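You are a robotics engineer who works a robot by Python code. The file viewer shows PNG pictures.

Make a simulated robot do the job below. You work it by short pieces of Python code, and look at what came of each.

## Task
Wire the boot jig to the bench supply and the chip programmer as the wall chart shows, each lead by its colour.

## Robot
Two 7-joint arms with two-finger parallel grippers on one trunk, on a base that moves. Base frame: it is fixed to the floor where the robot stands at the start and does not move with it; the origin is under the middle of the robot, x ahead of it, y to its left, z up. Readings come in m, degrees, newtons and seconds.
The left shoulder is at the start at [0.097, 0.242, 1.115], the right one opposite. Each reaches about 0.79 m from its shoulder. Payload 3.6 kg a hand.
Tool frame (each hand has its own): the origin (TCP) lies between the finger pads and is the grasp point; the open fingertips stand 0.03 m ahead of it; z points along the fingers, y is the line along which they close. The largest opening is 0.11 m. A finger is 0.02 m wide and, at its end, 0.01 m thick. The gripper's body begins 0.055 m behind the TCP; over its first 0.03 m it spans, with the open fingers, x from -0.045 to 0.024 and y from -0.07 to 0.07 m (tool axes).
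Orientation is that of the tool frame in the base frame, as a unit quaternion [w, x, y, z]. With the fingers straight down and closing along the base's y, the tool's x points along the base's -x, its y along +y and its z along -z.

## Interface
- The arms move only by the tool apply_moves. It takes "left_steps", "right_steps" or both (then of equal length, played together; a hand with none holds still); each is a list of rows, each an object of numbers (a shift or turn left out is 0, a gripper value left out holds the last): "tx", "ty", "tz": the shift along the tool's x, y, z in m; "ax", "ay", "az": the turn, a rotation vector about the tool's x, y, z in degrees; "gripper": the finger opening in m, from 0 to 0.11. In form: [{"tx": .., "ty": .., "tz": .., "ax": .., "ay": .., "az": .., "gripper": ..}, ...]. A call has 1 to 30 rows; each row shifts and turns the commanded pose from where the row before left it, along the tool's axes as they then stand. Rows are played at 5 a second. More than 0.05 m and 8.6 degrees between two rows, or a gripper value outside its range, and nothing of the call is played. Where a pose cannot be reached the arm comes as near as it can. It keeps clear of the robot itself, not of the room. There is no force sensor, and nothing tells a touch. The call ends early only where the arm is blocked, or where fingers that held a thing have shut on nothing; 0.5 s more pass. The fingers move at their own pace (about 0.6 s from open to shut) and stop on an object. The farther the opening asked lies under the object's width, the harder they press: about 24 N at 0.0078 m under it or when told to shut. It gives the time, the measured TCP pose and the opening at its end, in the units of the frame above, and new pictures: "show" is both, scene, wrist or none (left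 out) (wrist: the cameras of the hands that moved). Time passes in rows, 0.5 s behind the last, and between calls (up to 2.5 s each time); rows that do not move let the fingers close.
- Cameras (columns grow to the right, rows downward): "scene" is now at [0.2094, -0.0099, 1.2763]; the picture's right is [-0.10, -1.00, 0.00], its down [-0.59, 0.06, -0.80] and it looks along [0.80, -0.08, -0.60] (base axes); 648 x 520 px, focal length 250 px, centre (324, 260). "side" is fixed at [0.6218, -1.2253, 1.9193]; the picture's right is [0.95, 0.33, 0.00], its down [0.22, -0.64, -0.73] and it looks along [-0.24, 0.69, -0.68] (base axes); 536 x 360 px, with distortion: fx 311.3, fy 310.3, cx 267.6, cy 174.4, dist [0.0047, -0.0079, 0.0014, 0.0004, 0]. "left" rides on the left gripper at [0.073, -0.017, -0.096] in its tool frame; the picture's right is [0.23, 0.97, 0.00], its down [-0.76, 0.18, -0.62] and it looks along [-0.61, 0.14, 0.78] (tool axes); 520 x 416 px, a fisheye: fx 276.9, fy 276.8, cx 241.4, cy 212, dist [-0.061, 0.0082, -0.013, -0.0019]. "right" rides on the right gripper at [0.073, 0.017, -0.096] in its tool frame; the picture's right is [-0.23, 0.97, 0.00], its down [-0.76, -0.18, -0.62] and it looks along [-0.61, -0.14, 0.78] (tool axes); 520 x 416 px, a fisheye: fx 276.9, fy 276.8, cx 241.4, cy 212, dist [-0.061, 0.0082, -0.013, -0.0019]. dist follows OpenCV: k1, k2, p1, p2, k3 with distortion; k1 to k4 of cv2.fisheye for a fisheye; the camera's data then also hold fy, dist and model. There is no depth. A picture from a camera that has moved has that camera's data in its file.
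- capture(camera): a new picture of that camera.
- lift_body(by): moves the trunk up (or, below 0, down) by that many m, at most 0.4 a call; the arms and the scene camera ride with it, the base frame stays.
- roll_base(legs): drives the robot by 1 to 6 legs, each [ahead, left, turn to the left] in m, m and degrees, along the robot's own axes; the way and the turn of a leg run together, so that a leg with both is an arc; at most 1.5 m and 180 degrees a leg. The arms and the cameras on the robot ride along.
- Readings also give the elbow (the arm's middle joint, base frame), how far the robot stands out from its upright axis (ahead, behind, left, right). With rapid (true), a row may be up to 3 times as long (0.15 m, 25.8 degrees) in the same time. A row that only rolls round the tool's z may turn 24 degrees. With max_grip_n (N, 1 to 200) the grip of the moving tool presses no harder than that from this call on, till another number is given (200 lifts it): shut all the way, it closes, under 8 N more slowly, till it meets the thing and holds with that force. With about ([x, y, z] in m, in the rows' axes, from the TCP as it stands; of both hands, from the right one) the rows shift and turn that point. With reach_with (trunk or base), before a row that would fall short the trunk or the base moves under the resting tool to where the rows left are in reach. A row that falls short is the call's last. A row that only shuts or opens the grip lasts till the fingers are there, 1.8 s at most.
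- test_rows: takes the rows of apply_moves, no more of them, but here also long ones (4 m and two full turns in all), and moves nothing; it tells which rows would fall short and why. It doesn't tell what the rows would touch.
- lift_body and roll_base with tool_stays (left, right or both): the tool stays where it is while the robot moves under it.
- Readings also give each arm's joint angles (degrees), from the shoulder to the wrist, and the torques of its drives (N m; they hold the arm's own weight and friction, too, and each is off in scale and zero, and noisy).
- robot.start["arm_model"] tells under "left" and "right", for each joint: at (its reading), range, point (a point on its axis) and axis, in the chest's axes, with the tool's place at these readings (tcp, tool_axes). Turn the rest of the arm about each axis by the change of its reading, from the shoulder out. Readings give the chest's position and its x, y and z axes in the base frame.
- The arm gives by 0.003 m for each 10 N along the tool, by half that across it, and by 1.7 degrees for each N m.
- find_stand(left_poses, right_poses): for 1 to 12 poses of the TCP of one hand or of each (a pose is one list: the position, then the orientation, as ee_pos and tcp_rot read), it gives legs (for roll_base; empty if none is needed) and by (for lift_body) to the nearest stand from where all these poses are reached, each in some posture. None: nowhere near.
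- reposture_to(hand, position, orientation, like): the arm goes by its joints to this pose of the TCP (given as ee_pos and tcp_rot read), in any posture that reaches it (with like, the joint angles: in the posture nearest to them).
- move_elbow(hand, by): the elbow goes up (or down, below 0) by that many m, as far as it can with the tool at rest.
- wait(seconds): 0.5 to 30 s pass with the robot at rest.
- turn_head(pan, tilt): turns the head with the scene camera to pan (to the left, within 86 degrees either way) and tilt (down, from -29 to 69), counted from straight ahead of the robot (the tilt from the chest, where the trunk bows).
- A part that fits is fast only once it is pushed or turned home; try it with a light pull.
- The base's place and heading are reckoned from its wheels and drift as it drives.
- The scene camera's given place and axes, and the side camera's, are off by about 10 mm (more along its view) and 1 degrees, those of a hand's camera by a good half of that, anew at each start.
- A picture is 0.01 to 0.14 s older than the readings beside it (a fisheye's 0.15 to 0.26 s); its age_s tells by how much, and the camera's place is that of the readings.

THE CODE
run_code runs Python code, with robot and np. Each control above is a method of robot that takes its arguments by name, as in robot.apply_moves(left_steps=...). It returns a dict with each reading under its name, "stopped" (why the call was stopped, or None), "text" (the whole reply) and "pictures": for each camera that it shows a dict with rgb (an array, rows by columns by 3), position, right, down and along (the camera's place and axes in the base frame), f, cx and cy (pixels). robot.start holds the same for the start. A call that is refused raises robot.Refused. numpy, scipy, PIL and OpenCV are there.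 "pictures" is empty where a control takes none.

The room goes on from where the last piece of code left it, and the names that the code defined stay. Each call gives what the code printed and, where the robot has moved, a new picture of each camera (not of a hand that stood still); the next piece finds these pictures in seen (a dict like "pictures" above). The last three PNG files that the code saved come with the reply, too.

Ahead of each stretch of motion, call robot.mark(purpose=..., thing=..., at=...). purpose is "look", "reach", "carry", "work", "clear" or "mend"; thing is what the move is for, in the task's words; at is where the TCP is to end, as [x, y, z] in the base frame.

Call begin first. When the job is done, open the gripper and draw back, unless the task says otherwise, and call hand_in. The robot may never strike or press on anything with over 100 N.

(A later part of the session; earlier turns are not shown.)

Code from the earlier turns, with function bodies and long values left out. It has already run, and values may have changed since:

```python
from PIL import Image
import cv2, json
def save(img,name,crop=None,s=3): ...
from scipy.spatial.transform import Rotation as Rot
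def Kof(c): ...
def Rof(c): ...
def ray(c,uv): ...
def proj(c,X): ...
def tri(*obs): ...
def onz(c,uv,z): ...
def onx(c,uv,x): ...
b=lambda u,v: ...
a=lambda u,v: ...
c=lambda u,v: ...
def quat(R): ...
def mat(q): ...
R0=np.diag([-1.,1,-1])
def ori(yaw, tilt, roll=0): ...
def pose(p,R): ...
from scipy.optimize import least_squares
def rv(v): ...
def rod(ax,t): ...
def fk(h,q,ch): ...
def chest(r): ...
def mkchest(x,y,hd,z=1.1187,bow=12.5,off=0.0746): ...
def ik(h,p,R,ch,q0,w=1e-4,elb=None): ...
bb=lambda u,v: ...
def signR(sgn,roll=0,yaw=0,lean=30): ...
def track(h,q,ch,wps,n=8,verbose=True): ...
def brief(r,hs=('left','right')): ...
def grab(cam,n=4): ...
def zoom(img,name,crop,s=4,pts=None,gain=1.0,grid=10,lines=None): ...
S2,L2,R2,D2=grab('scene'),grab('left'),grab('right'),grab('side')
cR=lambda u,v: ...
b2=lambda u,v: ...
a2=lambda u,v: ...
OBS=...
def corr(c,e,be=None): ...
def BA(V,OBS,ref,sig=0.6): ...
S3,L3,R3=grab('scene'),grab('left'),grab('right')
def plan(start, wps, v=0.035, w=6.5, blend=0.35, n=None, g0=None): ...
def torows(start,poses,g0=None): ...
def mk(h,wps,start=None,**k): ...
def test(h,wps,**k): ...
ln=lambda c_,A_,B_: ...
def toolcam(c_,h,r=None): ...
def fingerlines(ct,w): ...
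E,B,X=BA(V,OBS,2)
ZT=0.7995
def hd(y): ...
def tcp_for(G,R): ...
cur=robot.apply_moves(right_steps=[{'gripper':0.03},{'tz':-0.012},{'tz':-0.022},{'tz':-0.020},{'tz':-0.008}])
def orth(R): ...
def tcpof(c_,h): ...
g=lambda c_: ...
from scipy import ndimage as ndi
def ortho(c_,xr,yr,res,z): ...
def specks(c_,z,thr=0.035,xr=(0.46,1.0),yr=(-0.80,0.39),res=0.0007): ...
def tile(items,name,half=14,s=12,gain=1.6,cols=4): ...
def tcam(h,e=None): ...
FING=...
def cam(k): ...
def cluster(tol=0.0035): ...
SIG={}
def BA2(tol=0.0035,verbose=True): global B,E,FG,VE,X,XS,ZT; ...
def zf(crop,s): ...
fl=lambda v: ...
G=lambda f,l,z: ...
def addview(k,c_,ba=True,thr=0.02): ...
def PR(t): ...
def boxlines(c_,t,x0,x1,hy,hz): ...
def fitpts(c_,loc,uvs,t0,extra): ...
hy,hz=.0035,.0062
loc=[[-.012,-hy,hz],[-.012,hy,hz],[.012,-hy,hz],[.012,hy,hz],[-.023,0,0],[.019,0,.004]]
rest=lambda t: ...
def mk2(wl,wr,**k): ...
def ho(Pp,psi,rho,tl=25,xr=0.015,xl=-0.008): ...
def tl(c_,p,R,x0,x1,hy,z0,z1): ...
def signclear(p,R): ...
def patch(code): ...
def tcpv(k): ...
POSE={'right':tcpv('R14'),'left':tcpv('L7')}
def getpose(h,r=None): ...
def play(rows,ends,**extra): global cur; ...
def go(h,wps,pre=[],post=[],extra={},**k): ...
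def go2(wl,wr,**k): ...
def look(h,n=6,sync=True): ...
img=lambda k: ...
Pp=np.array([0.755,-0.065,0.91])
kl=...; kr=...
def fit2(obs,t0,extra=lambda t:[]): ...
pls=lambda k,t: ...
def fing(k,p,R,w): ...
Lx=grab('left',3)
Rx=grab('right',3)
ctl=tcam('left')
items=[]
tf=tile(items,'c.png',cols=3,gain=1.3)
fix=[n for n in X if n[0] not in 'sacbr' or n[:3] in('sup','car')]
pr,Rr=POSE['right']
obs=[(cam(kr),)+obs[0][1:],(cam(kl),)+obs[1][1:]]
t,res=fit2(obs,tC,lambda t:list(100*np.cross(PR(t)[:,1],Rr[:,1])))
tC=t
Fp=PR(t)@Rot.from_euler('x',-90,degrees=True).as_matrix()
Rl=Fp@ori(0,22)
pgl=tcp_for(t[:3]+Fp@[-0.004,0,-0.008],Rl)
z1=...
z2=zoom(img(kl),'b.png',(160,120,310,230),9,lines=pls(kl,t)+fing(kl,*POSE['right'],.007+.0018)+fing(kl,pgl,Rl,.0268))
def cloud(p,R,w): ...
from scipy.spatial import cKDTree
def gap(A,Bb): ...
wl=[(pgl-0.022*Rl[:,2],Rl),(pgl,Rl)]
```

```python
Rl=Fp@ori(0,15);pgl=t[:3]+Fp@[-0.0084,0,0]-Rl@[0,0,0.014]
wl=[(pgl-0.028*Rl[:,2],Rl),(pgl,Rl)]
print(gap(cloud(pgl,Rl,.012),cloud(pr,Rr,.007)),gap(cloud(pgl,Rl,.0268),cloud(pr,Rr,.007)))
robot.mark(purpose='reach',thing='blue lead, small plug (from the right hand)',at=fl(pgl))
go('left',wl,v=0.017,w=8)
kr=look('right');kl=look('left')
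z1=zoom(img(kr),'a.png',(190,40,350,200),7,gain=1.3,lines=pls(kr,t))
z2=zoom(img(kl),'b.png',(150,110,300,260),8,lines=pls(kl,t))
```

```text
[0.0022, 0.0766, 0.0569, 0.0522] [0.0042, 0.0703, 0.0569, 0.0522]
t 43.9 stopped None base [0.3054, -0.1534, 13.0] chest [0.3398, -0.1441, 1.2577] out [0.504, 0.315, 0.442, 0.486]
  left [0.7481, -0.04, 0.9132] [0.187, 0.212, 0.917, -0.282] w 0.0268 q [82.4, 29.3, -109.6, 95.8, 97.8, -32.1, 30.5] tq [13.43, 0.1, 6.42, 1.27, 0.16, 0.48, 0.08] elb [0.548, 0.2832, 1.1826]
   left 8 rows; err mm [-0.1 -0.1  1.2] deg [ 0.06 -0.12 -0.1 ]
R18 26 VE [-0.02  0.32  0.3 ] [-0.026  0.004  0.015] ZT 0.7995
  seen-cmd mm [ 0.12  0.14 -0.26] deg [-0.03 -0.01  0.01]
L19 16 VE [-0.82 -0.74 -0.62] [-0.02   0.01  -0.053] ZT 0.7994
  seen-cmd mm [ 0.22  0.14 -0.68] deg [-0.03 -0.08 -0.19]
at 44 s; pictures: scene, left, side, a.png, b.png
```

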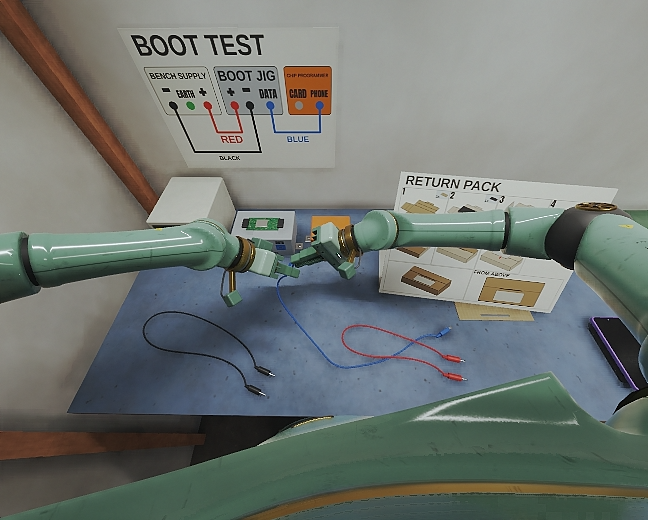

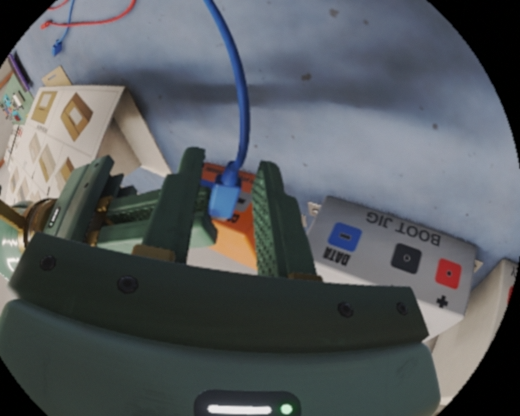

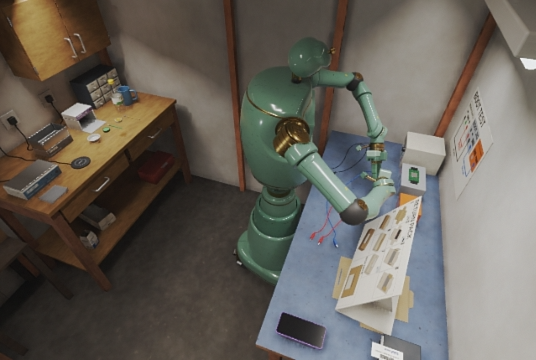

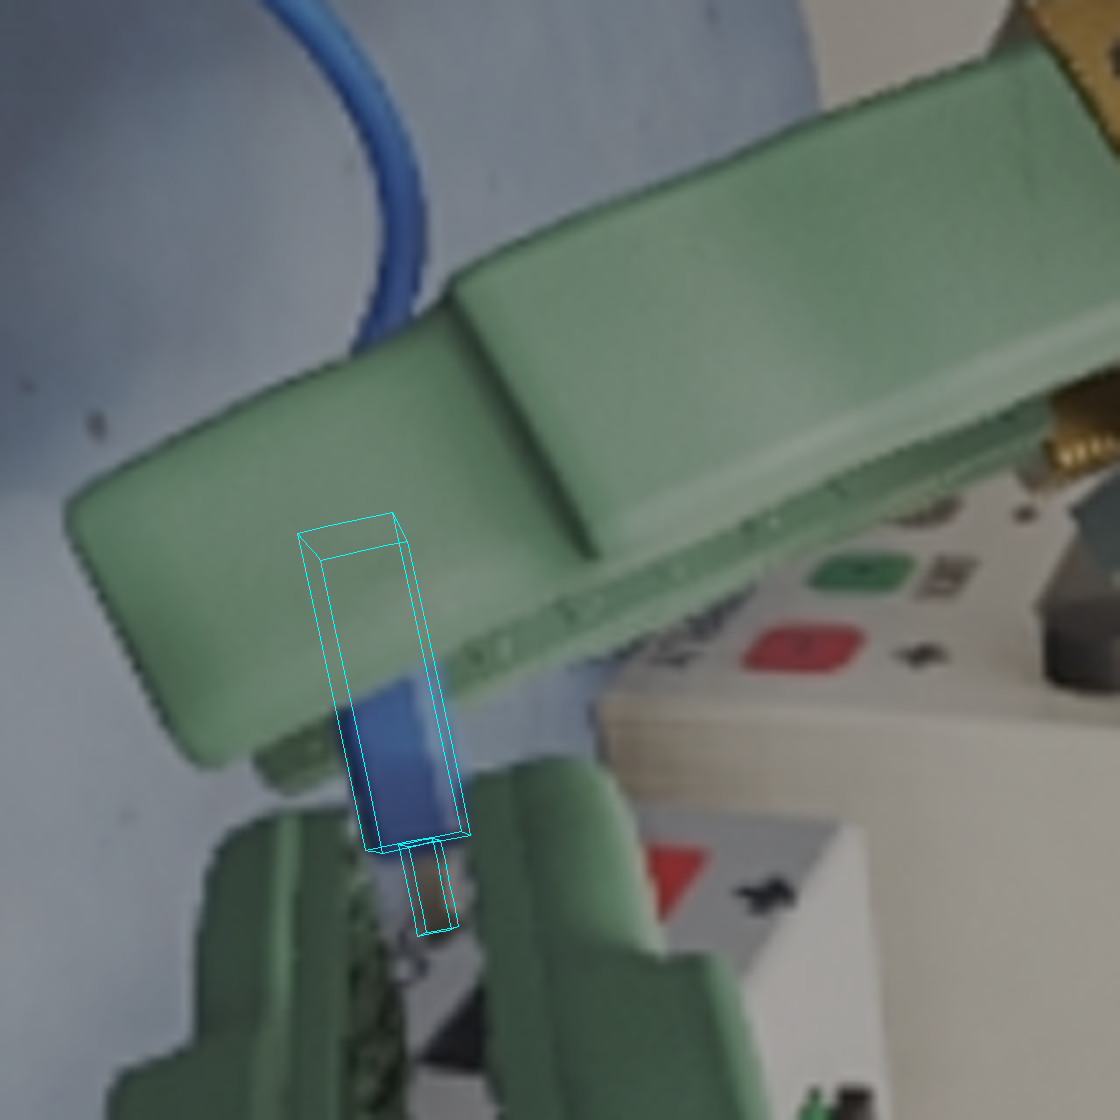

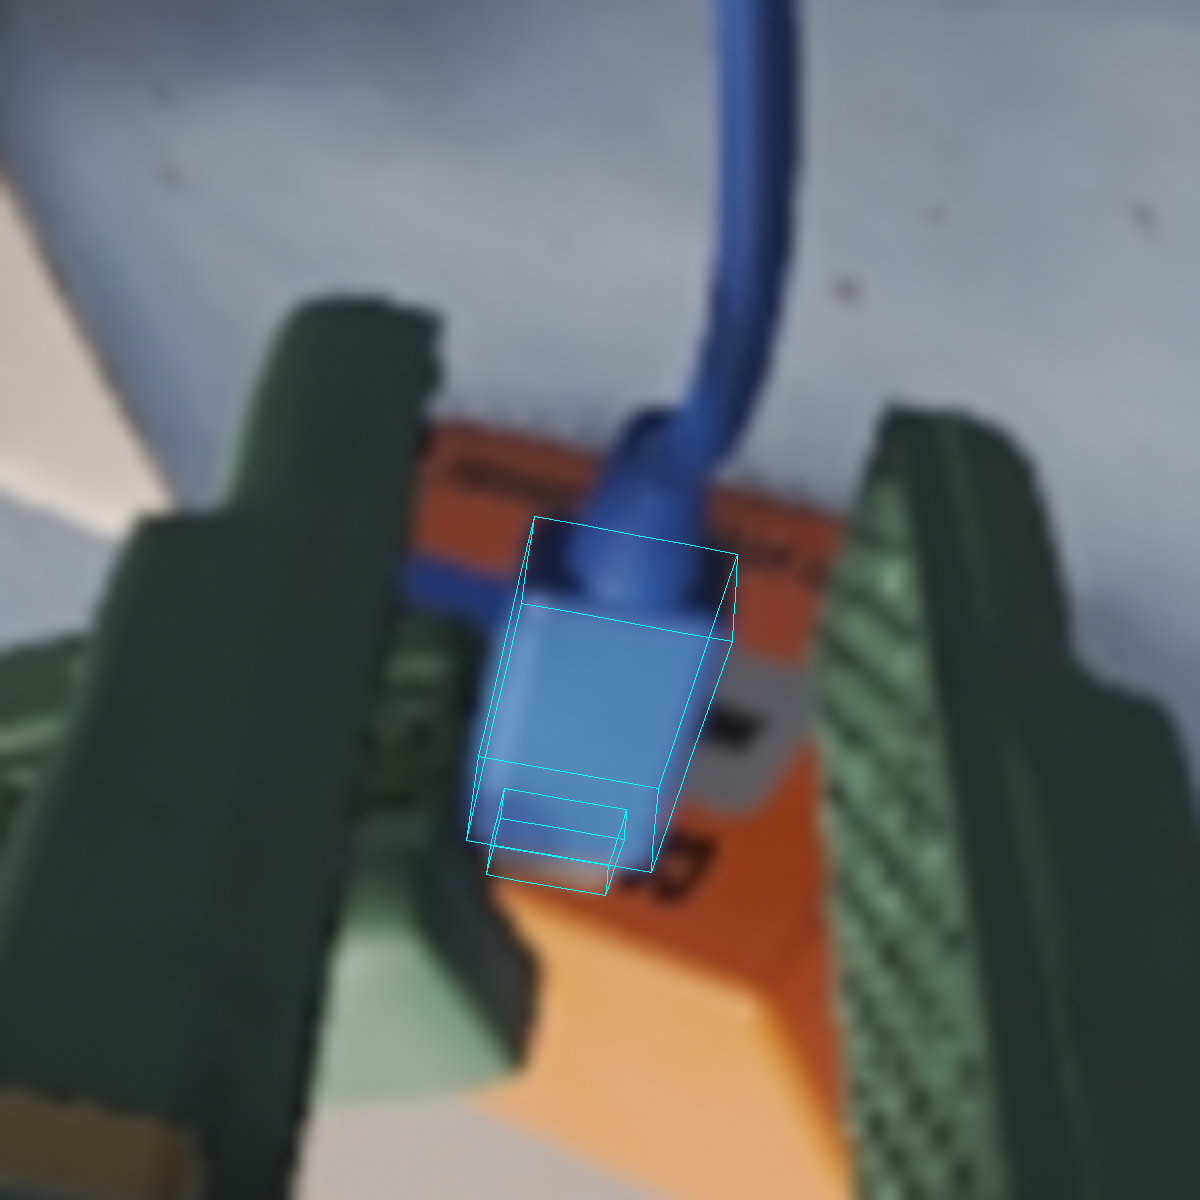

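```python
play({'left_steps':[{'gripper':0.0}]},{'left':POSE['left']})
La=grab('left',4)
zoom(La,'c.png',(150,110,300,260),8)
if 0.010<cur['left_width']<0.015:
    pr,Rr=POSE['right'];pe=pr+[0.012,-0.034,0.008]
    robot.mark(purpose='clear',thing='blue lead, small plug',at=fl(pe))
    go('right',[(pe,Rr)],pre=[{'gripper':0.065}],v=0.02)
    kr=look('right');kl=look('left')
    z1=zoom(img(kr),'a.png',(190,60,300,170),10,gain=1.3)
    z2=zoom(img(kl),'b.png',(150,110,300,260),8)
```

```text
t 44.7 stopped None base [0.3054, -0.1534, 13.0] chest [0.3399, -0.144, 1.2577] out [0.504, 0.315, 0.442, 0.486]
  left [0.7477, -0.0398, 0.913] [0.185, 0.212, 0.917, -0.282] w 0.012 q [82.4, 29.3, -109.6, 95.9, 97.9, -32.2, 30.4] tq [14.84, 0.12, 6.51, 0.99, 0.1, 0.61, 0.12] elb [0.548, 0.2832, 1.1826]
   left 1 rows; err mm [-0.7 -0.1  1.6] deg [0.14 0.17 0.03]
t 46.7 stopped None base [0.3054, -0.1533, 13.0] chest [0.3399, -0.144, 1.2577] out [0.505, 0.315, 0.442, 0.509]
  right [0.7833, -0.1192, 0.9321] [-0.002, 0.002, 0.867, 0.499] w 0.0654 q [62.1, 45.0, -86.6, 96.3, -69.8, 28.5, -159.8] tq [15.17, 1.31, 4.59, 2.02, 0.57, -0.14, -0.08] elb [0.6541, -0.5262, 1.1269]
   right 4 rows; err mm [0.3 1.8 0.1] deg [ 0.1   0.05 -0.16]
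R20 28 VE [ 0.45 -0.82  0.67] [ 0.013  0.012 -0.017] ZT 0.7992
  seen-cmd mm [-0.04  0.29  0.37] deg [ 0.08  0.06 -0.05]
L21 18 VE [-1.02 -0.58 -0.31] [-0.032  0.023 -0.033] ZT 0.7991
  seen-cmd mm [ 0.18 -0.02  0.05] deg [0.01 0.02 0.03]
at 47 s; pictures: scene, right, left, side, c.png, a.png, b.png
```

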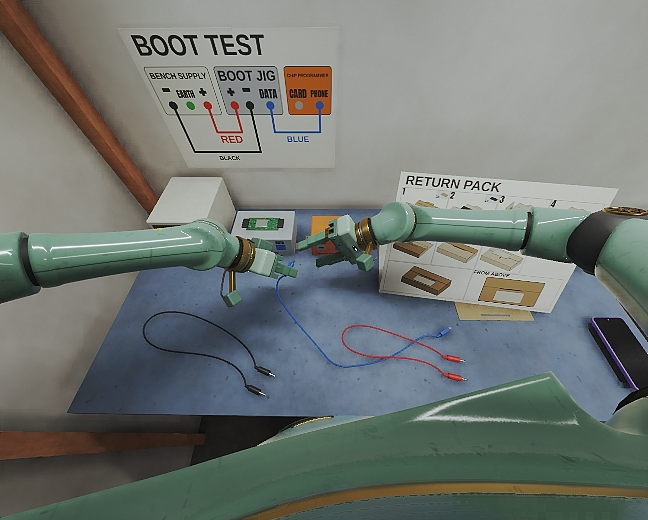

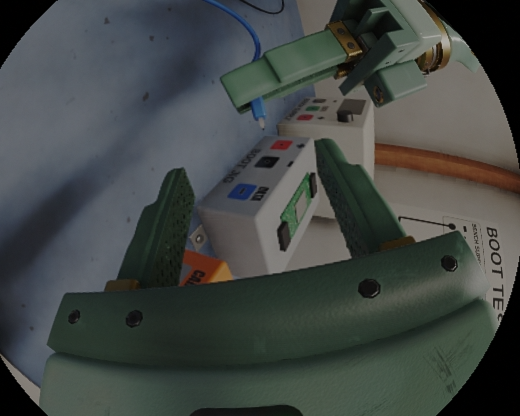

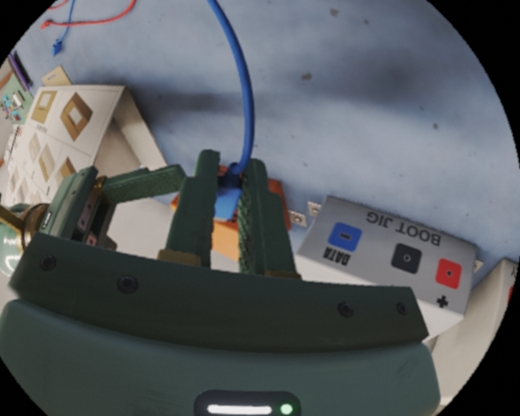

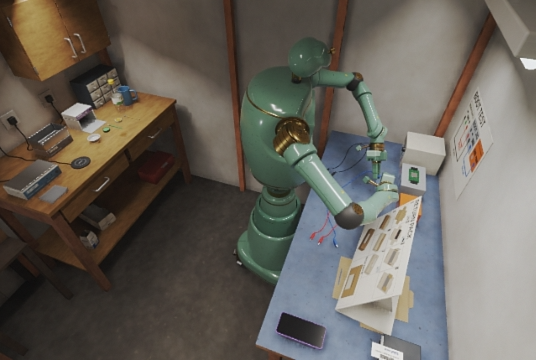

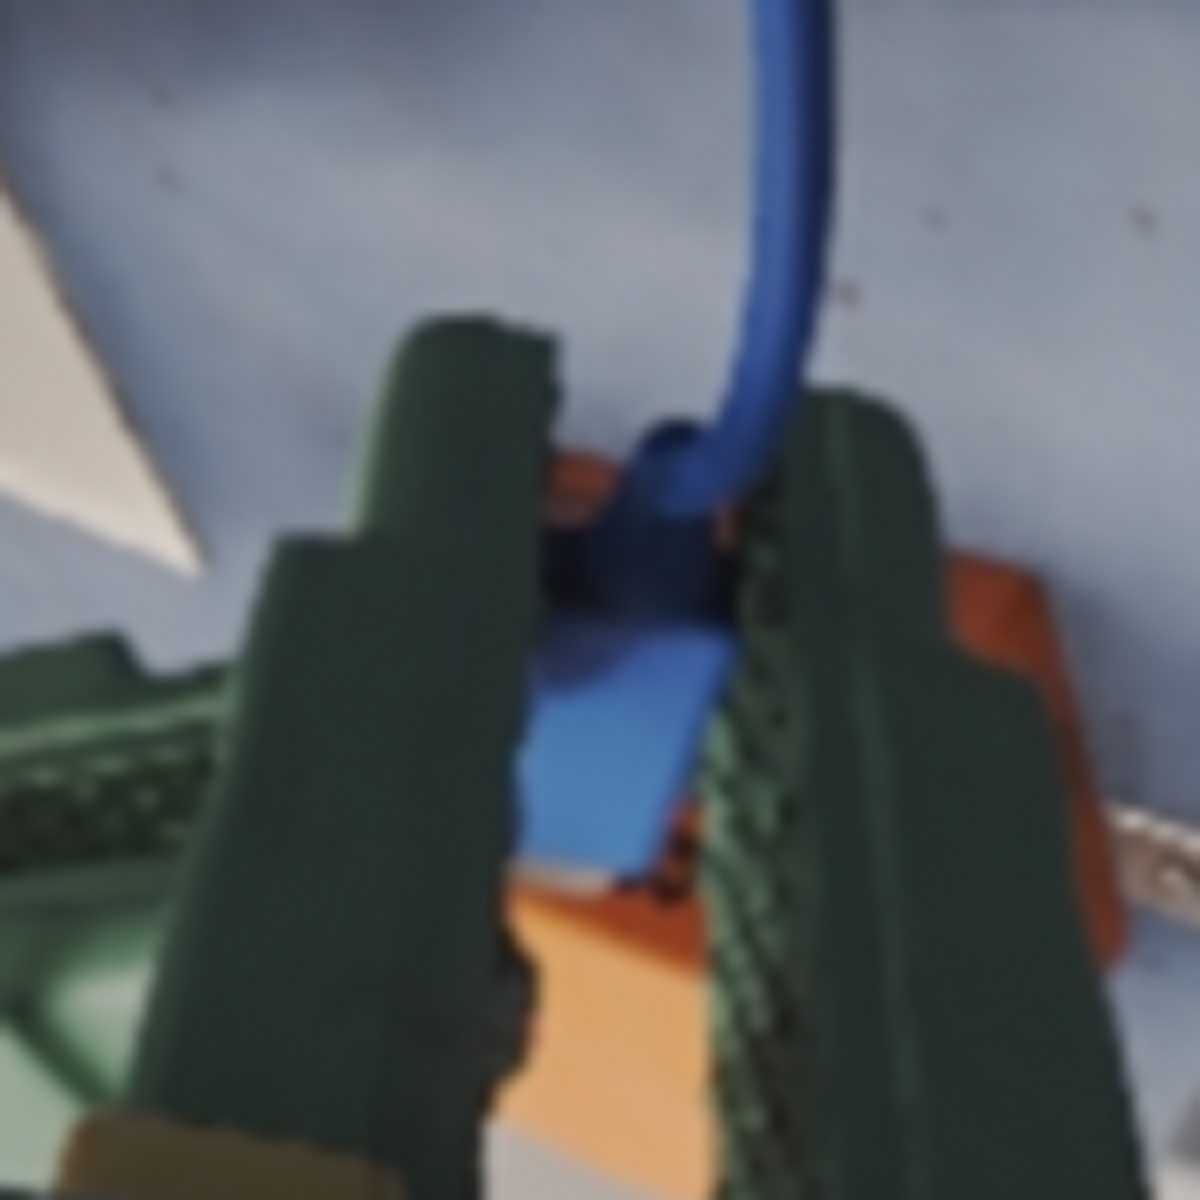

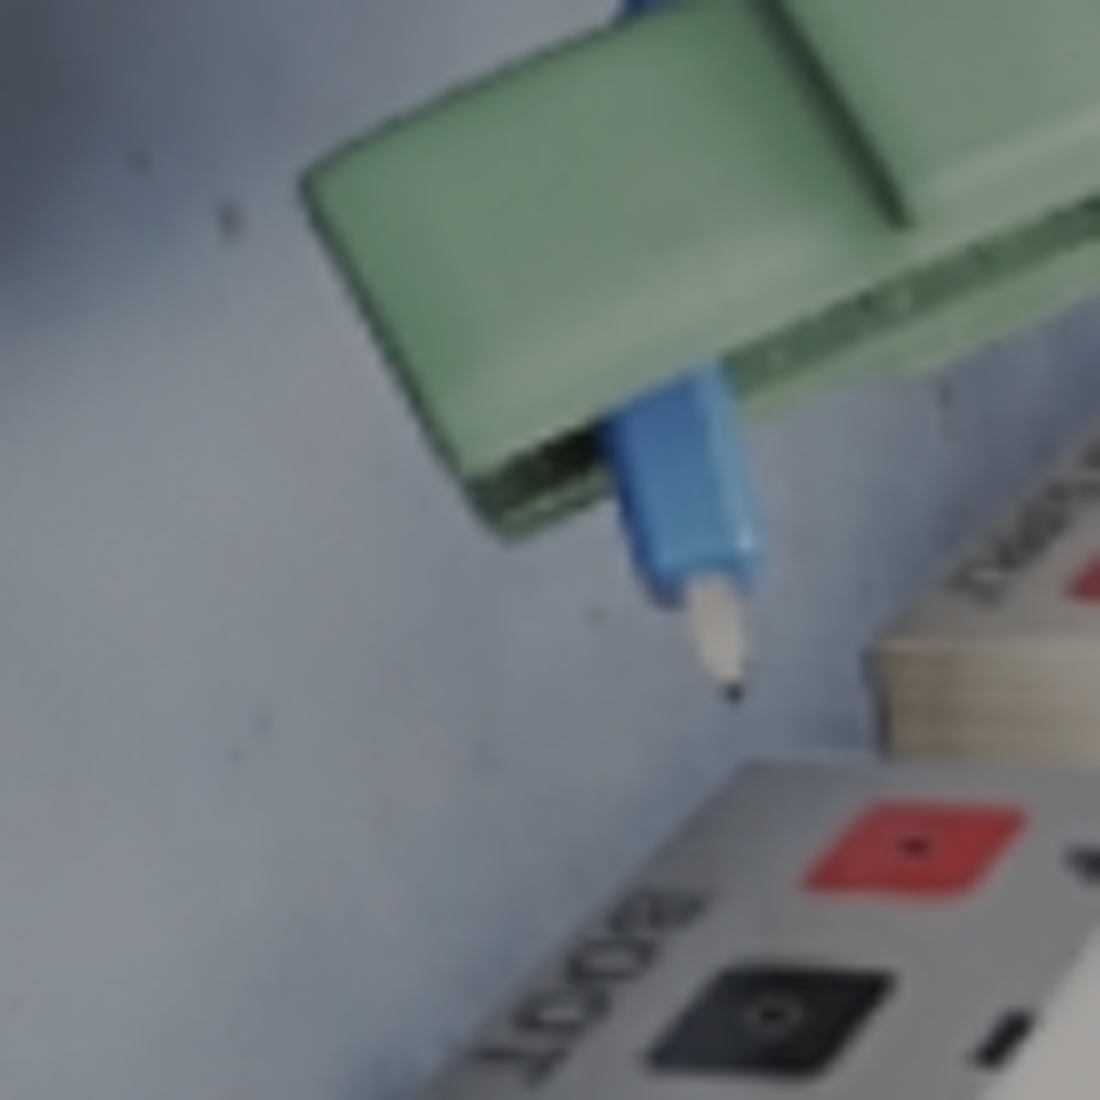

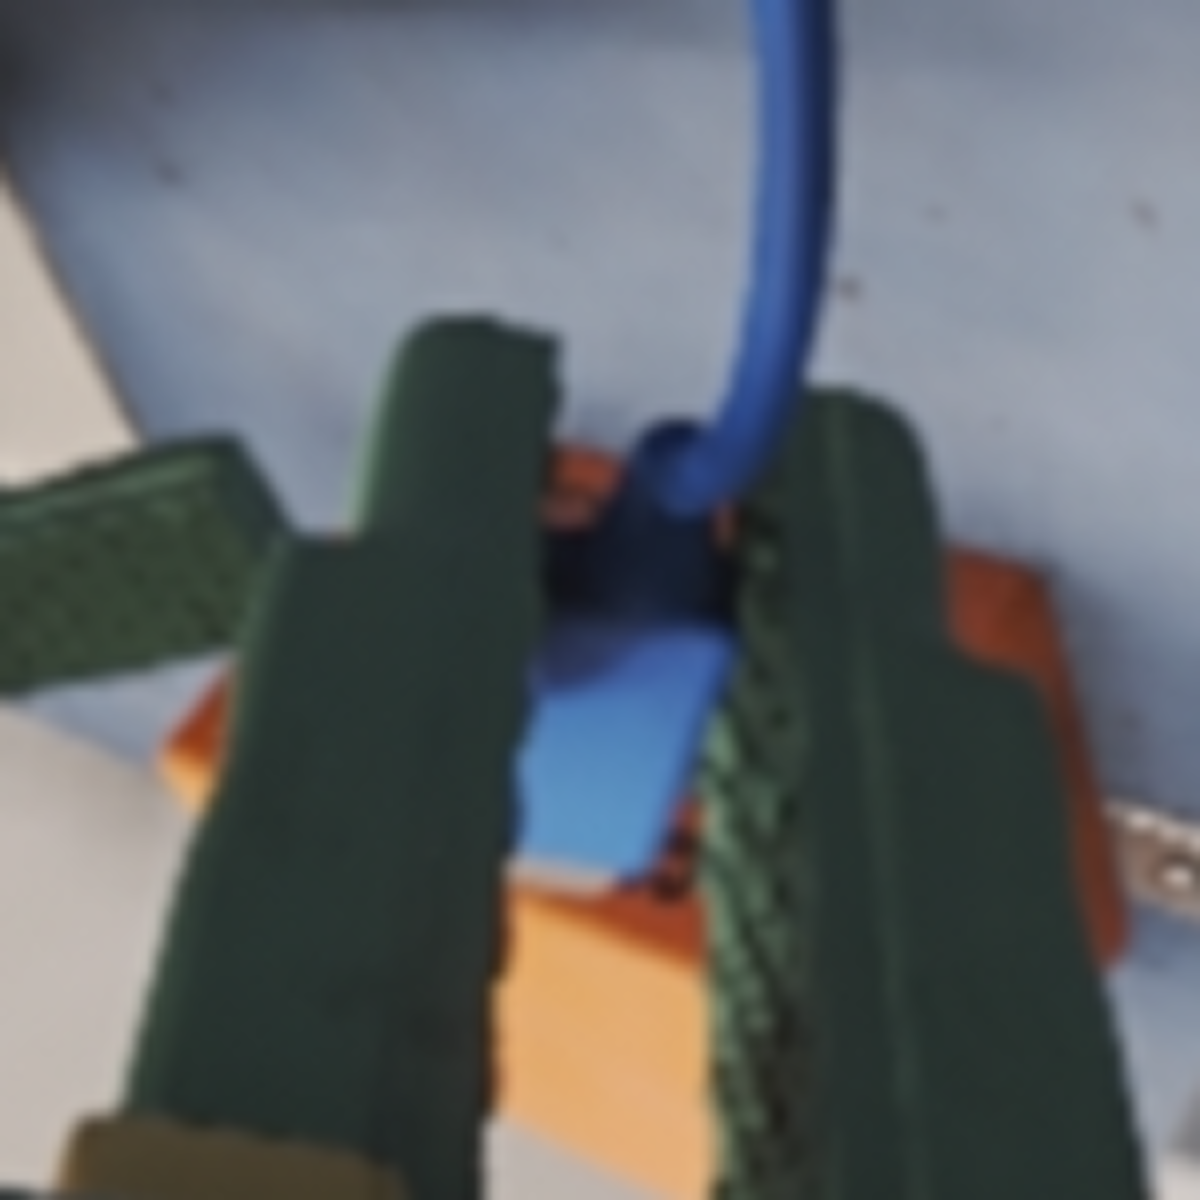

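```python
def samp(a_,uv):
    uv=np.asarray(uv,float);sh=uv.shape[:-1];uv=uv.reshape(-1,2)
    return np.stack([ndi.map_coordinates(a_[...,i].astype(float),[uv[:,1],uv[:,0]],order=3,mode='nearest') for i in range(3)],-1).reshape(*sh,3)
def rect(k,n,half=0.022,res=0.00015):
    s=np.arange(-half,half,res);Yg,Zg=np.meshgrid(-s,-s);P_=X[n]+np.stack([0*Yg,Yg,Zg],-1)
    return np.clip(samp(img(k)['rgb'],proj(cam(k),P_.reshape(-1,3))).reshape(*Yg.shape,3),0,255).astype(np.uint8)
PH=0.013
def plate(k,n,sides='lrtb',add=True,rng={}):
    c_=cam(k);res={};s=np.linspace(-.0042,.0042,85)
    for nm,(nv,tv) in dict(l=([0,1,0],[0,0,1]),r=([0,-1,0],[0,0,1]),t=([0,0,1],[0,1,0]),b=([0,0,-1],[0,1,0])).items():
        if nm not in sides: continue
        ts=np.linspace(*rng.get(nm,(-.007,.007)),15);P_=X[n]+(PH+s)[None,:,None]*np.array(nv)+ts[:,None,None]*np.array(tv)
        pr_=samp(c_['rgb'],proj(c_,P_.reshape(-1,3))).reshape(15,85,3).mean(0)
        ci,co=pr_[2:14].mean(0),pr_[-14:-2].mean(0);a_=(pr_-co)@(ci-co)/((ci-co)@(ci-co));res[nm]=PH+s[14]+np.trapezoid(a_[14:-14],s[14:-14])
    two=lambda a_,b_:(res[a_]-res[b_])/2 if a_ in res and b_ in res else (res[a_]-PH if a_ in res else PH-res[b_])
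    d=np.array([0,two('l','r'),two('t','b')]);print(k,n,{a_:round(v*1000,2) for a_,v in res.items()},np.round(d*1000,2))
    if add: OBS[n][k]=proj(c_,X[n]+d);SIG[(n,k)]=0.15 if len(res)==4 else 0.3
for k,ns in (('L17',['jigM','jigP']),('L19',['jigD','jigM','jigP']),('L21',['jigD','jigM','jigP']),('R20',['jigD','jigM','jigP'])):
    for n in ns: plate(k,n)
BA2(0.0025,False)
for n in('supM','green','supP','jigP','jigM','jigD','card','phone'): print(n,X[n])
print(ZT)
Image.fromarray(np.vstack([np.hstack([rect(k,n) for n in('jigP','jigM','jigD')]) for k in('L21','R20')])).save('c.png')
HW,HT=.0064,.0036
pl,Rl=tcpv(kl);tF=np.array([*tC[:3],*Rot.from_matrix(Fp).as_euler('ZYX',degrees=True)])
plf=lambda k,t:boxlines(cam(k),t,-.012,.012,HW,HT)+boxlines(cam(k),t,.012,.019,.0042,.00125)
z1=zoom(img(kr),'a.png',(238,85,283,140),20,gain=1.4,lines=plf(kr,tF))
z2=zoom(img('L19'),'b.png',(198,155,258,230),15,gain=1.3)
```

```text
L17 jigM {'l': np.float64(13.13), 'r': np.float64(12.93), 't': np.float64(11.81), 'b': np.float64(11.93)} [ 0.    0.1  -0.06]
L17 jigP {'l': np.float64(12.95), 'r': np.float64(12.97), 't': np.float64(12.23), 'b': np.float64(12.0)} [ 0.   -0.01  0.11]
L19 jigD {'l': np.float64(13.25), 'r': np.float64(13.16), 't': np.float64(12.61), 'b': np.float64(11.5)} [0.   0.04 0.55]
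L19 jigM {'l': np.float64(13.39), 'r': np.float64(12.92), 't': np.float64(11.79), 'b': np.float64(11.99)} [ 0.    0.24 -0.1 ]
L19 jigP {'l': np.float64(13.22), 'r': np.float64(12.91), 't': np.float64(12.22), 'b': np.float64(11.87)} [0.   0.15 0.17]
L21 jigD {'l': np.float64(13.22), 'r': np.float64(13.21), 't': np.float64(12.58), 'b': np.float64(11.68)} [0.   0.   0.45]
L21 jigM {'l': np.float64(13.35), 'r': np.float64(12.92), 't': np.float64(11.7), 'b': np.float64(12.1)} [ 0.    0.22 -0.2 ]
L21 jigP {'l': np.float64(13.19), 'r': np.float64(12.94), 't': np.float64(12.14), 'b': np.float64(11.93)} [0.   0.13 0.1 ]
R20 jigD {'l': np.float64(13.47), 'r': np.float64(12.73), 't': np.float64(12.67), 'b': np.float64(11.78)} [0.   0.37 0.44]
R20 jigM {'l': np.float64(12.81), 'r': np.float64(12.71), 't': np.float64(11.84), 'b': np.float64(12.24)} [ 0.    0.05 -0.2 ]
R20 jigP {'l': np.float64(13.36), 'r': np.float64(12.45), 't': np.float64(12.3), 'b': np.float64(12.37)} [ 0.    0.45 -0.04]
supM [0.8717 0.2843 0.8397]
green [0.8715 0.2393 0.8389]
supP [0.8711 0.1944 0.839 ]
jigP [0.871  0.095  0.8387]
jigM [0.8706 0.0499 0.8388]
jigD [ 0.8701 -0.0103  0.8389]
card [ 0.8697 -0.1247  0.8388]
phone [ 0.8703 -0.1763  0.838 ]
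0.7991181122421851
at 47 s; pictures: c.png, a.png, b.png
```

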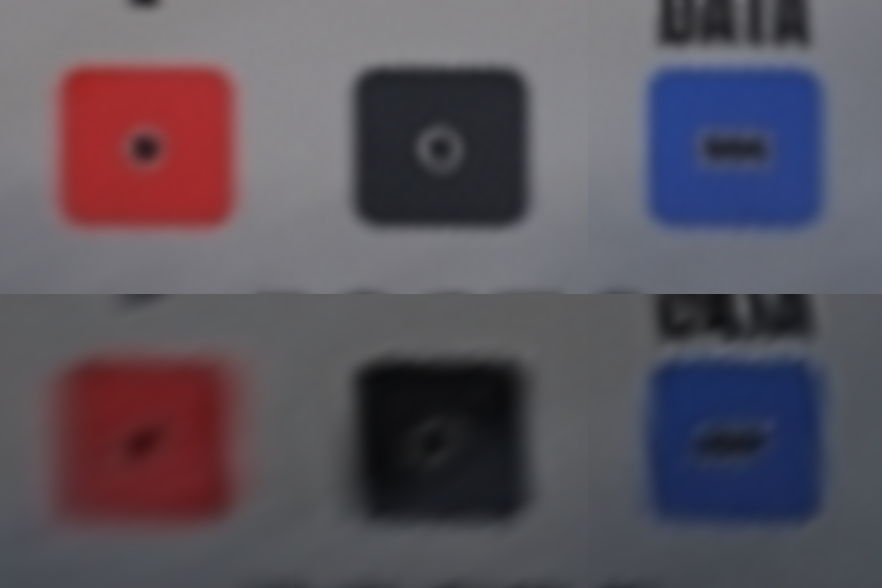

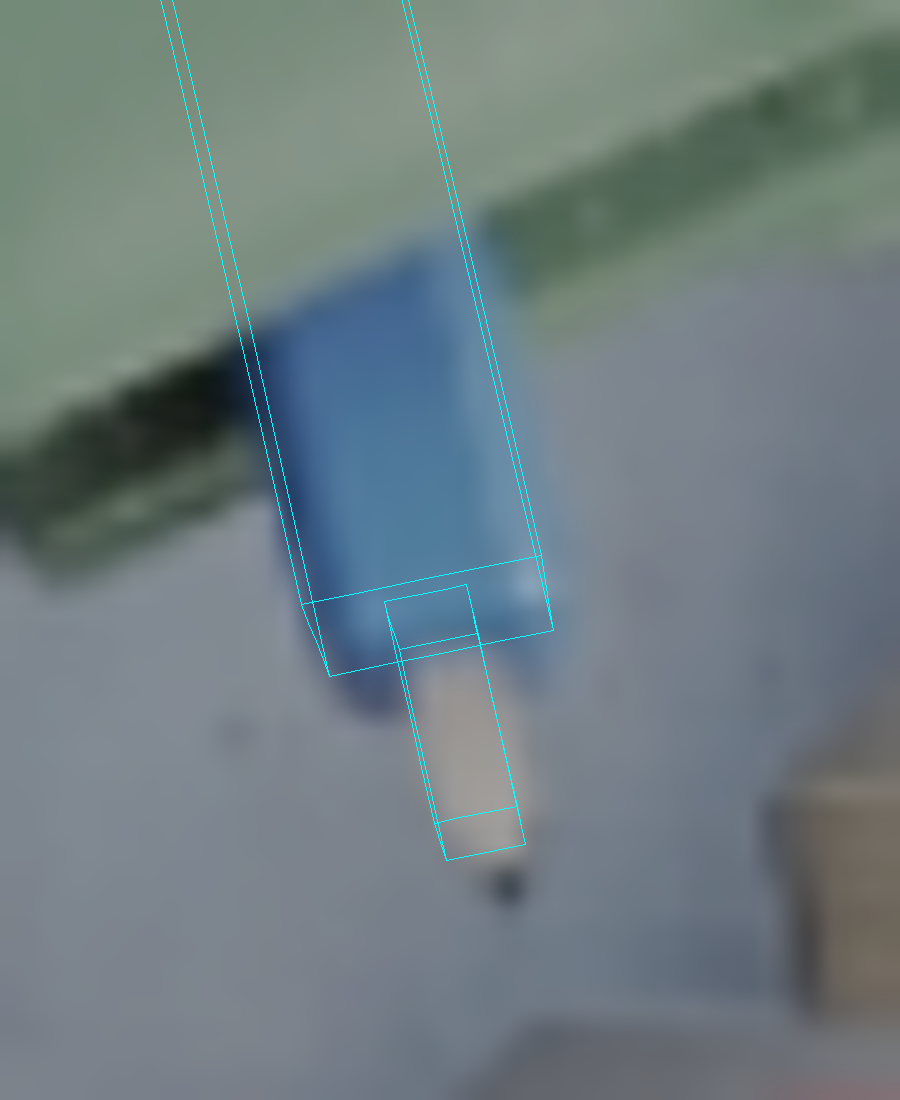

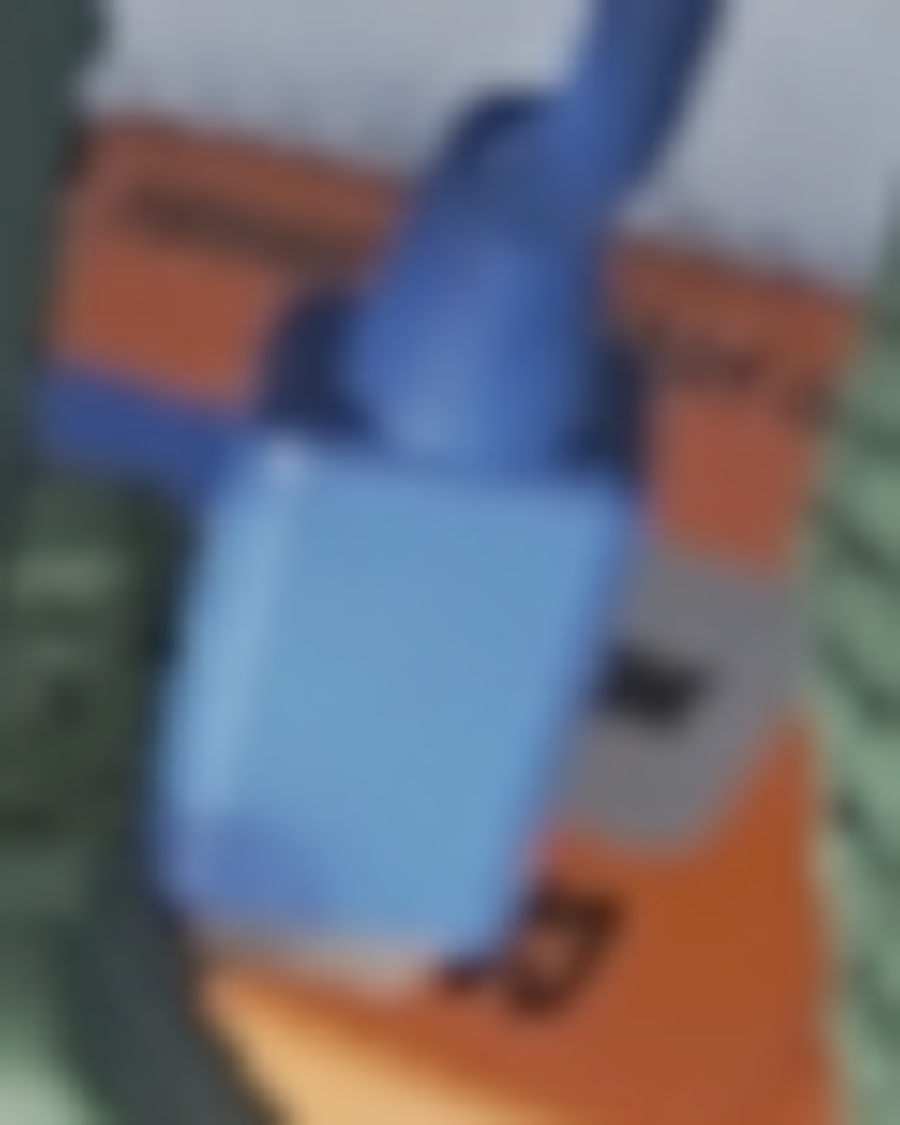

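```python
def edgepts(c_,t,spec,dims,n=9):
    # returns model points (world) of one edge. spec: ('L',sy,sz,x0,x1) long silhouette; ('Y',x,z,y0,y1) ; ('Z',x,y,z0,z1); ('C',side,x0,r0,x1,r1) silhouette of a round part
    R=PR(t);cl=R.T@(c_['position']-t[:3]);s=np.linspace(0,1,n)[:,None]
    if spec[0]=='L':
        hw,ht,r=dims[:3] if len(spec)<6 else spec[5];c0=np.array([0,spec[1]*(hw-r),spec[2]*(ht-r)]);v=cl-c0;nn=np.array([0,-v[2],v[1]]);nn/=np.linalg.norm(nn)
        if nn@[0,spec[1],spec[2]]<0: nn=-nn
        P_=c0+r*nn+(spec[3]+s*(spec[4]-spec[3]))*[1,0,0]
    elif spec[0]=='C':
        nn=np.array([0,cl[2],-cl[1]]);nn*=spec[1]/np.linalg.norm(nn);P_=(spec[2]+s*(spec[4]-spec[2]))*[1,0,0]+(spec[3]+s*(spec[5]-spec[3]))*nn
    elif spec[0]=='Y': P_=np.array([spec[1],0,spec[2]])+(spec[3]+s*(spec[4]-spec[3]))*[0,1,0]
    elif spec[0]=='Z': P_=np.array([spec[1],spec[2],0])+(spec[3]+s*(spec[4]-spec[3]))*[0,0,1]
    elif spec[0]=='A':   # arc of a rim: x, r, angles about the direction to the camera
        a0=np.arctan2(cl[2],cl[1])+np.radians(spec[3]+s*(spec[4]-spec[3]));P_=np.hstack([0*a0+spec[1],spec[2]*np.cos(a0),spec[2]*np.sin(a0)])
    return P_@R.T+t[:3]
def edgefit(views,t0,dims,pts=[],extra=lambda t:[],rng=1.6,its=3,verbose=True):
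    t=np.array(t0,float)
    for it in range(its):
        M=[]
        for c_,specs in views:
            for sp in specs:
                uv=proj(c_,edgepts(c_,t,sp,dims));d=np.gradient(uv,axis=0);nn=np.stack([-d[:,1],d[:,0]],1);nn/=np.linalg.norm(nn,axis=1)[:,None]
                s=np.arange(-rng-.6,rng+.65,.1);pr_=samp(c_['rgb'],uv[:,None]+s[None,:,None]*nn[:,None]).reshape(3,3,len(s),3).mean(1)
                gm=np.linalg.norm(pr_[:,12:]-pr_[:,:-12],axis=2);j=gm.argmax(1);ok=(j>0)&(j<gm.shape[1]-1)
                M.append((c_,sp,uv[1::3]+s[6:-6][j][:,None]*nn[1::3],nn[1::3],ok*np.minimum(1,gm.max(1)/12)))
        def f(t):
            r=[((proj(c_,edgepts(c_,t,sp,dims))[1::3]-q)*nn).sum(1)*w/.3 for c_,sp,q,nn,w in M]
            r+=[(proj(c_,PR(t)@np.array(lc,float)+t[:3])-uv)/sg for c_,lc,uv,sg in pts];return np.concatenate(r+[extra(t)])
        so=least_squares(f,t,x_scale=[.001]*3+[1]*3,loss='soft_l1');t=so.x
    sd=np.sqrt(np.diag(np.linalg.pinv(so.jac.T@so.jac)))
    if verbose: print('fit',t,'sd',np.round(sd*([1e3]*3+[1]*3),2),'\n res',np.round(so.fun,1))
    return t,M
def show(c_,t,M,dims,name,crop,s,gain=1.3,more=[]):
    return zoom(c_,name,crop,s,gain=gain,lines=[proj(c_,edgepts(c_,t,m[1],dims)) for m in M if m[0] is c_]+more,pts=[q for m in M if m[0] is c_ for q,w in zip(m[2],m[4]) if w>0])
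dC=(.0065,.004,.0012)
cl_,cr_=cam(kl),cam(kr)
vl=[('L',1,1,.004,.011),('Y',-.0118,.0037,-.002,.005),('Y',.012,.0038,-.002,.005),('C',-1,-.022,.0026,-.016,.0034),('A',-.023,.0025,140,220)]
vr=[('L',-1,1,.003,.011),('L',-1,-1,.004,.011),('Z',.012,-.0065,-.001,.001)]
t0=tF.copy();t0[:3]+=PR(tF)@[.001,.0005,0]
yal=lambda t,R,s=1.0:[np.degrees(PR(t)[:,0]@R[:,1])/s]
t,M=edgefit([(cl_,vl),(cr_,vr)],t0,dC,pts=[(cr_,[.019,0,0],z1(505,885),0.5)],extra=lambda t:yal(t,Rl)+[np.degrees(PR(t)[:,2]@Rl[:,1])/4])
print(Rl.T@(t[:3]-pl),Rot.from_matrix(R0.T@Rl.T@PR(t)).as_euler('ZYX',degrees=True))
show(cl_,t,M,dC,'a.png',(198,155,258,230),15,more=boxlines(cl_,t,.012,.019,.0042,.00125));show(cr_,t,M,dC,'b.png',(238,85,283,140),20,more=boxlines(cr_,t,.012,.019,.0042,.00125))
```

```text
fit [  0.761   -0.0535   0.9029 -25.8885 -19.274  -36.5323] sd [0.15 0.15 0.09 0.3  0.48 1.47] 
 res [-0.1  0.2 -1.1 -1.6 -0.1  1.1 -0.  -0.  -0.3 -0.1  0.2 -0.2 -0.5  0.6  0.9  2.8  1.1 -3.9  0.   0.  -0.6 -0.5 -0.5 -0.   0.3  2.6 -2.   2.4]
[-0.0103 -0.0004  0.0175] [-1.9915 10.3865 -9.9057]
at 47 s; pictures: a.png, b.png
```

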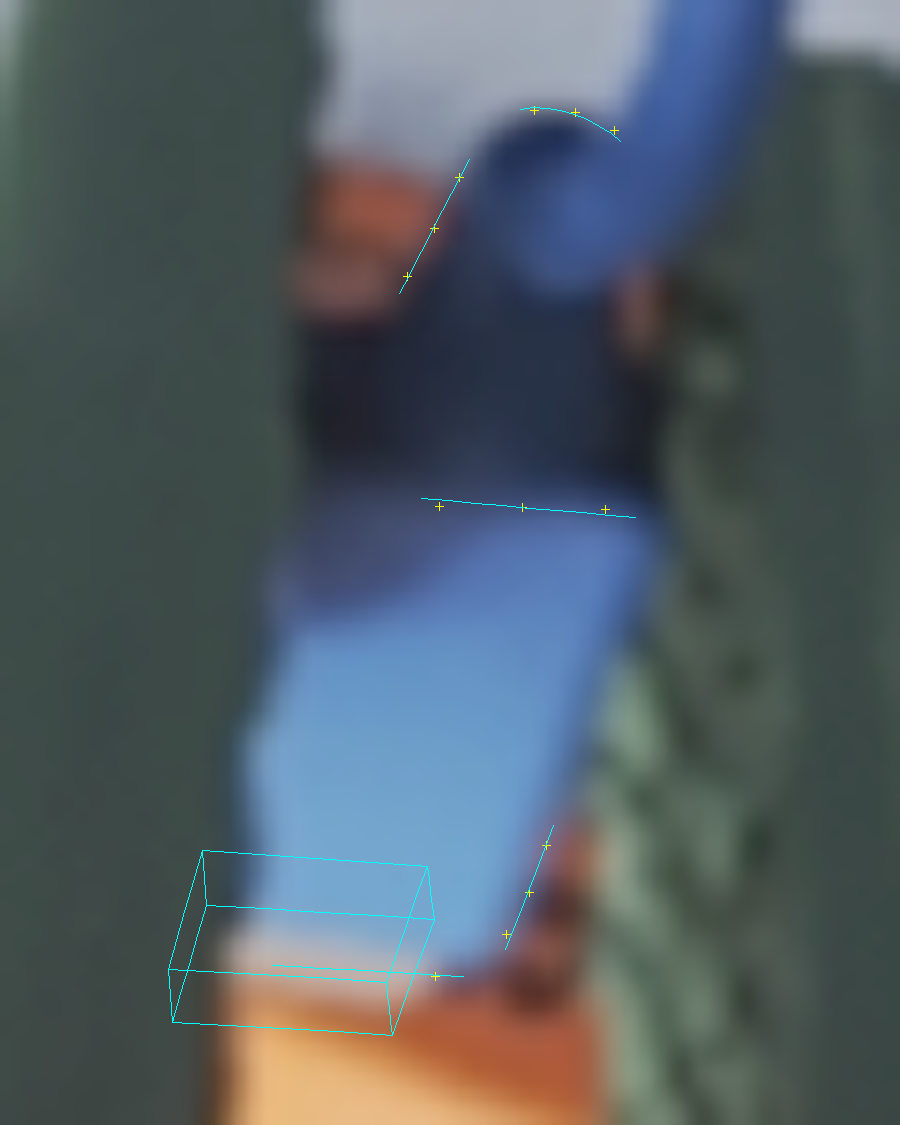

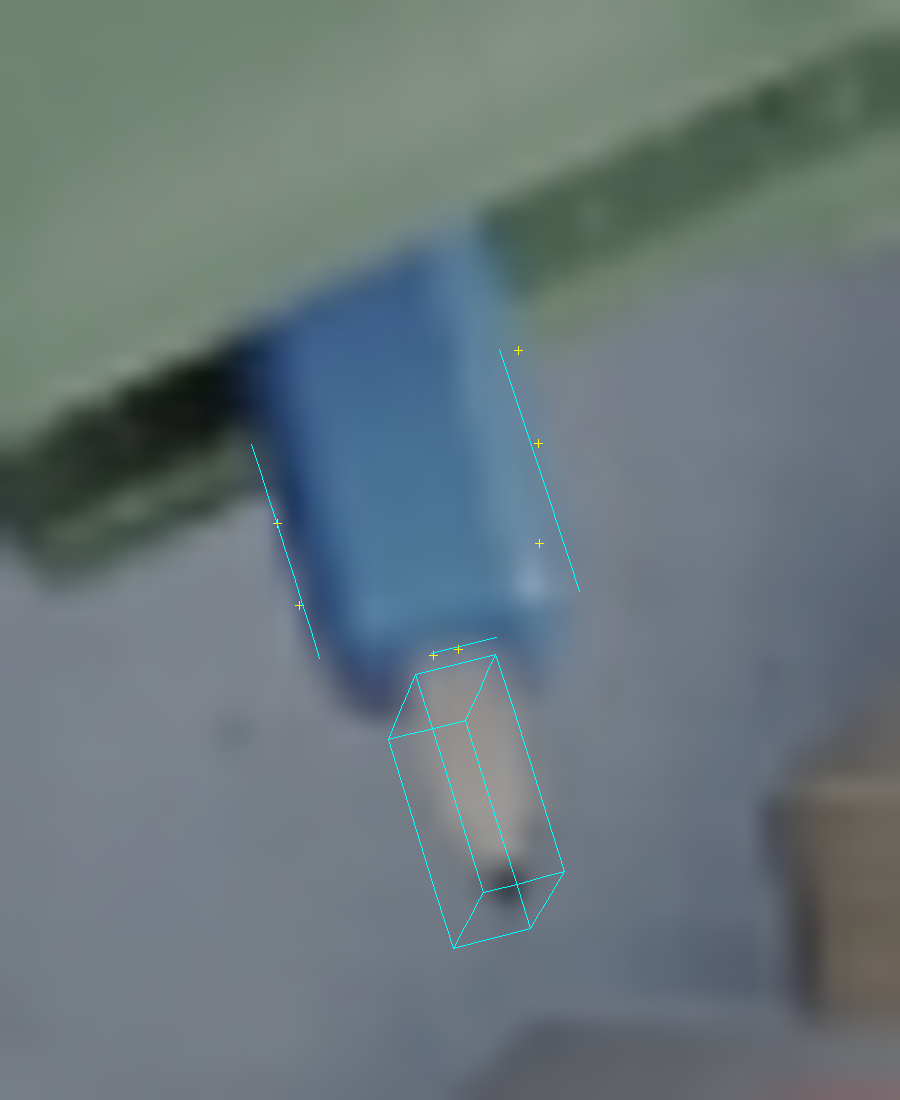

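```python
zl=zf((198,155),15);zr=zf((238,85),20)
Rin=(ori(0,15)).T
tN=np.array([*tF[:3],*Rot.from_matrix(Rl@Rin).as_euler('ZYX',degrees=True)]);print(tF,tN)
obs=[(cr_,[[.012,-.0065,0],[.012,.0065,0],[.0187,0,0]],[zr(452,630),zr(465,700),zr(508,886)]),(cl_,[[.012,.0058,.0036],[-.023,0,0]],[zl(495,972),zl(560,200)])]
t,res=fit2(obs,tN,lambda t:list((t[3:]-tN[3:])*1.0));print(t,res)
inL=(Rl.T@(t[:3]-pl),Rl.T@PR(t));print(inL)
def plugpose(inH,sock,gap_,tip,Rp=np.eye(3)):
    R=Rp@inH[1].T;c0=np.array(sock)-Rp@[gap_+tip,0,0];return c0-R@inH[0],R
pa=plugpose(inL,X['jigD'],0.010,.0187);pb=plugpose(inL,X['jigD']+[0,0,0.006],0.035,.0187)
wl=[pb,pa]
for pp,RR,_ in plan(POSE['left'],wl,v=0.02,blend=0.5): print(pp,gap(cloud(pp,RR,.012),cloud(*POSE['right'],.065)))
print(gap(cloud(pa[0]+[.018,0,0],pa[1],.012),cloud(*POSE['right'],.065)))
test('left',wl+[(pa[0]+[.02,0,0],pa[1])])
```

```text
[  0.7586  -0.0518   0.9033 -26.0823 -14.2231 -26.97  ] [  0.7586  -0.0518   0.9033 -26.2485 -14.2802 -26.9606]
[  0.7603  -0.0519   0.9035 -26.2772 -14.671  -27.1457] [-0.6 -0.1 -0.4  0.1 -0.6 -0.7  0.2  1.3 -0.3  0.2 -0.  -0.4 -0.2]
(array([-0.0096,  0.0002,  0.016 ]), array([[-0.9674, -0.0026, -0.2532],
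       [-0.0035,  1.    ,  0.0034],
       [ 0.2532,  0.0041, -0.9674]]))
[ 0.7513 -0.0383  0.9087] [0.0374, 0.113, 0.047, 0.0876]
[ 0.7568 -0.0354  0.9034] [0.0385, 0.1179, 0.0416, 0.0856]
[ 0.7649 -0.031   0.8954] [0.0413, 0.1229, 0.0282, 0.0853]
[ 0.7731 -0.0267  0.8874] [0.0432, 0.1255, 0.0127, 0.0862]
[ 0.7812 -0.0223  0.8794] [0.0442, 0.1287, 0.0073, 0.0851]
[ 0.7894 -0.0179  0.8714] [0.0473, 0.1323, 0.0073, 0.0817]
[ 0.7975 -0.0136  0.8634] [0.0514, 0.1364, 0.0071, 0.08]
[ 0.8096 -0.0108  0.8566] [0.0568, 0.1401, 0.0043, 0.0813]
[ 0.8218 -0.0106  0.8534] [0.0608, 0.142, 0.004, 0.0834]
[ 0.8281 -0.0106  0.8519] [0.0629, 0.1434, 0.004, 0.085]
[0.0683, 0.1457, 0.005, 0.0873]
10 rows
every row is in reach
at 47 s; pictures: scene, side
```

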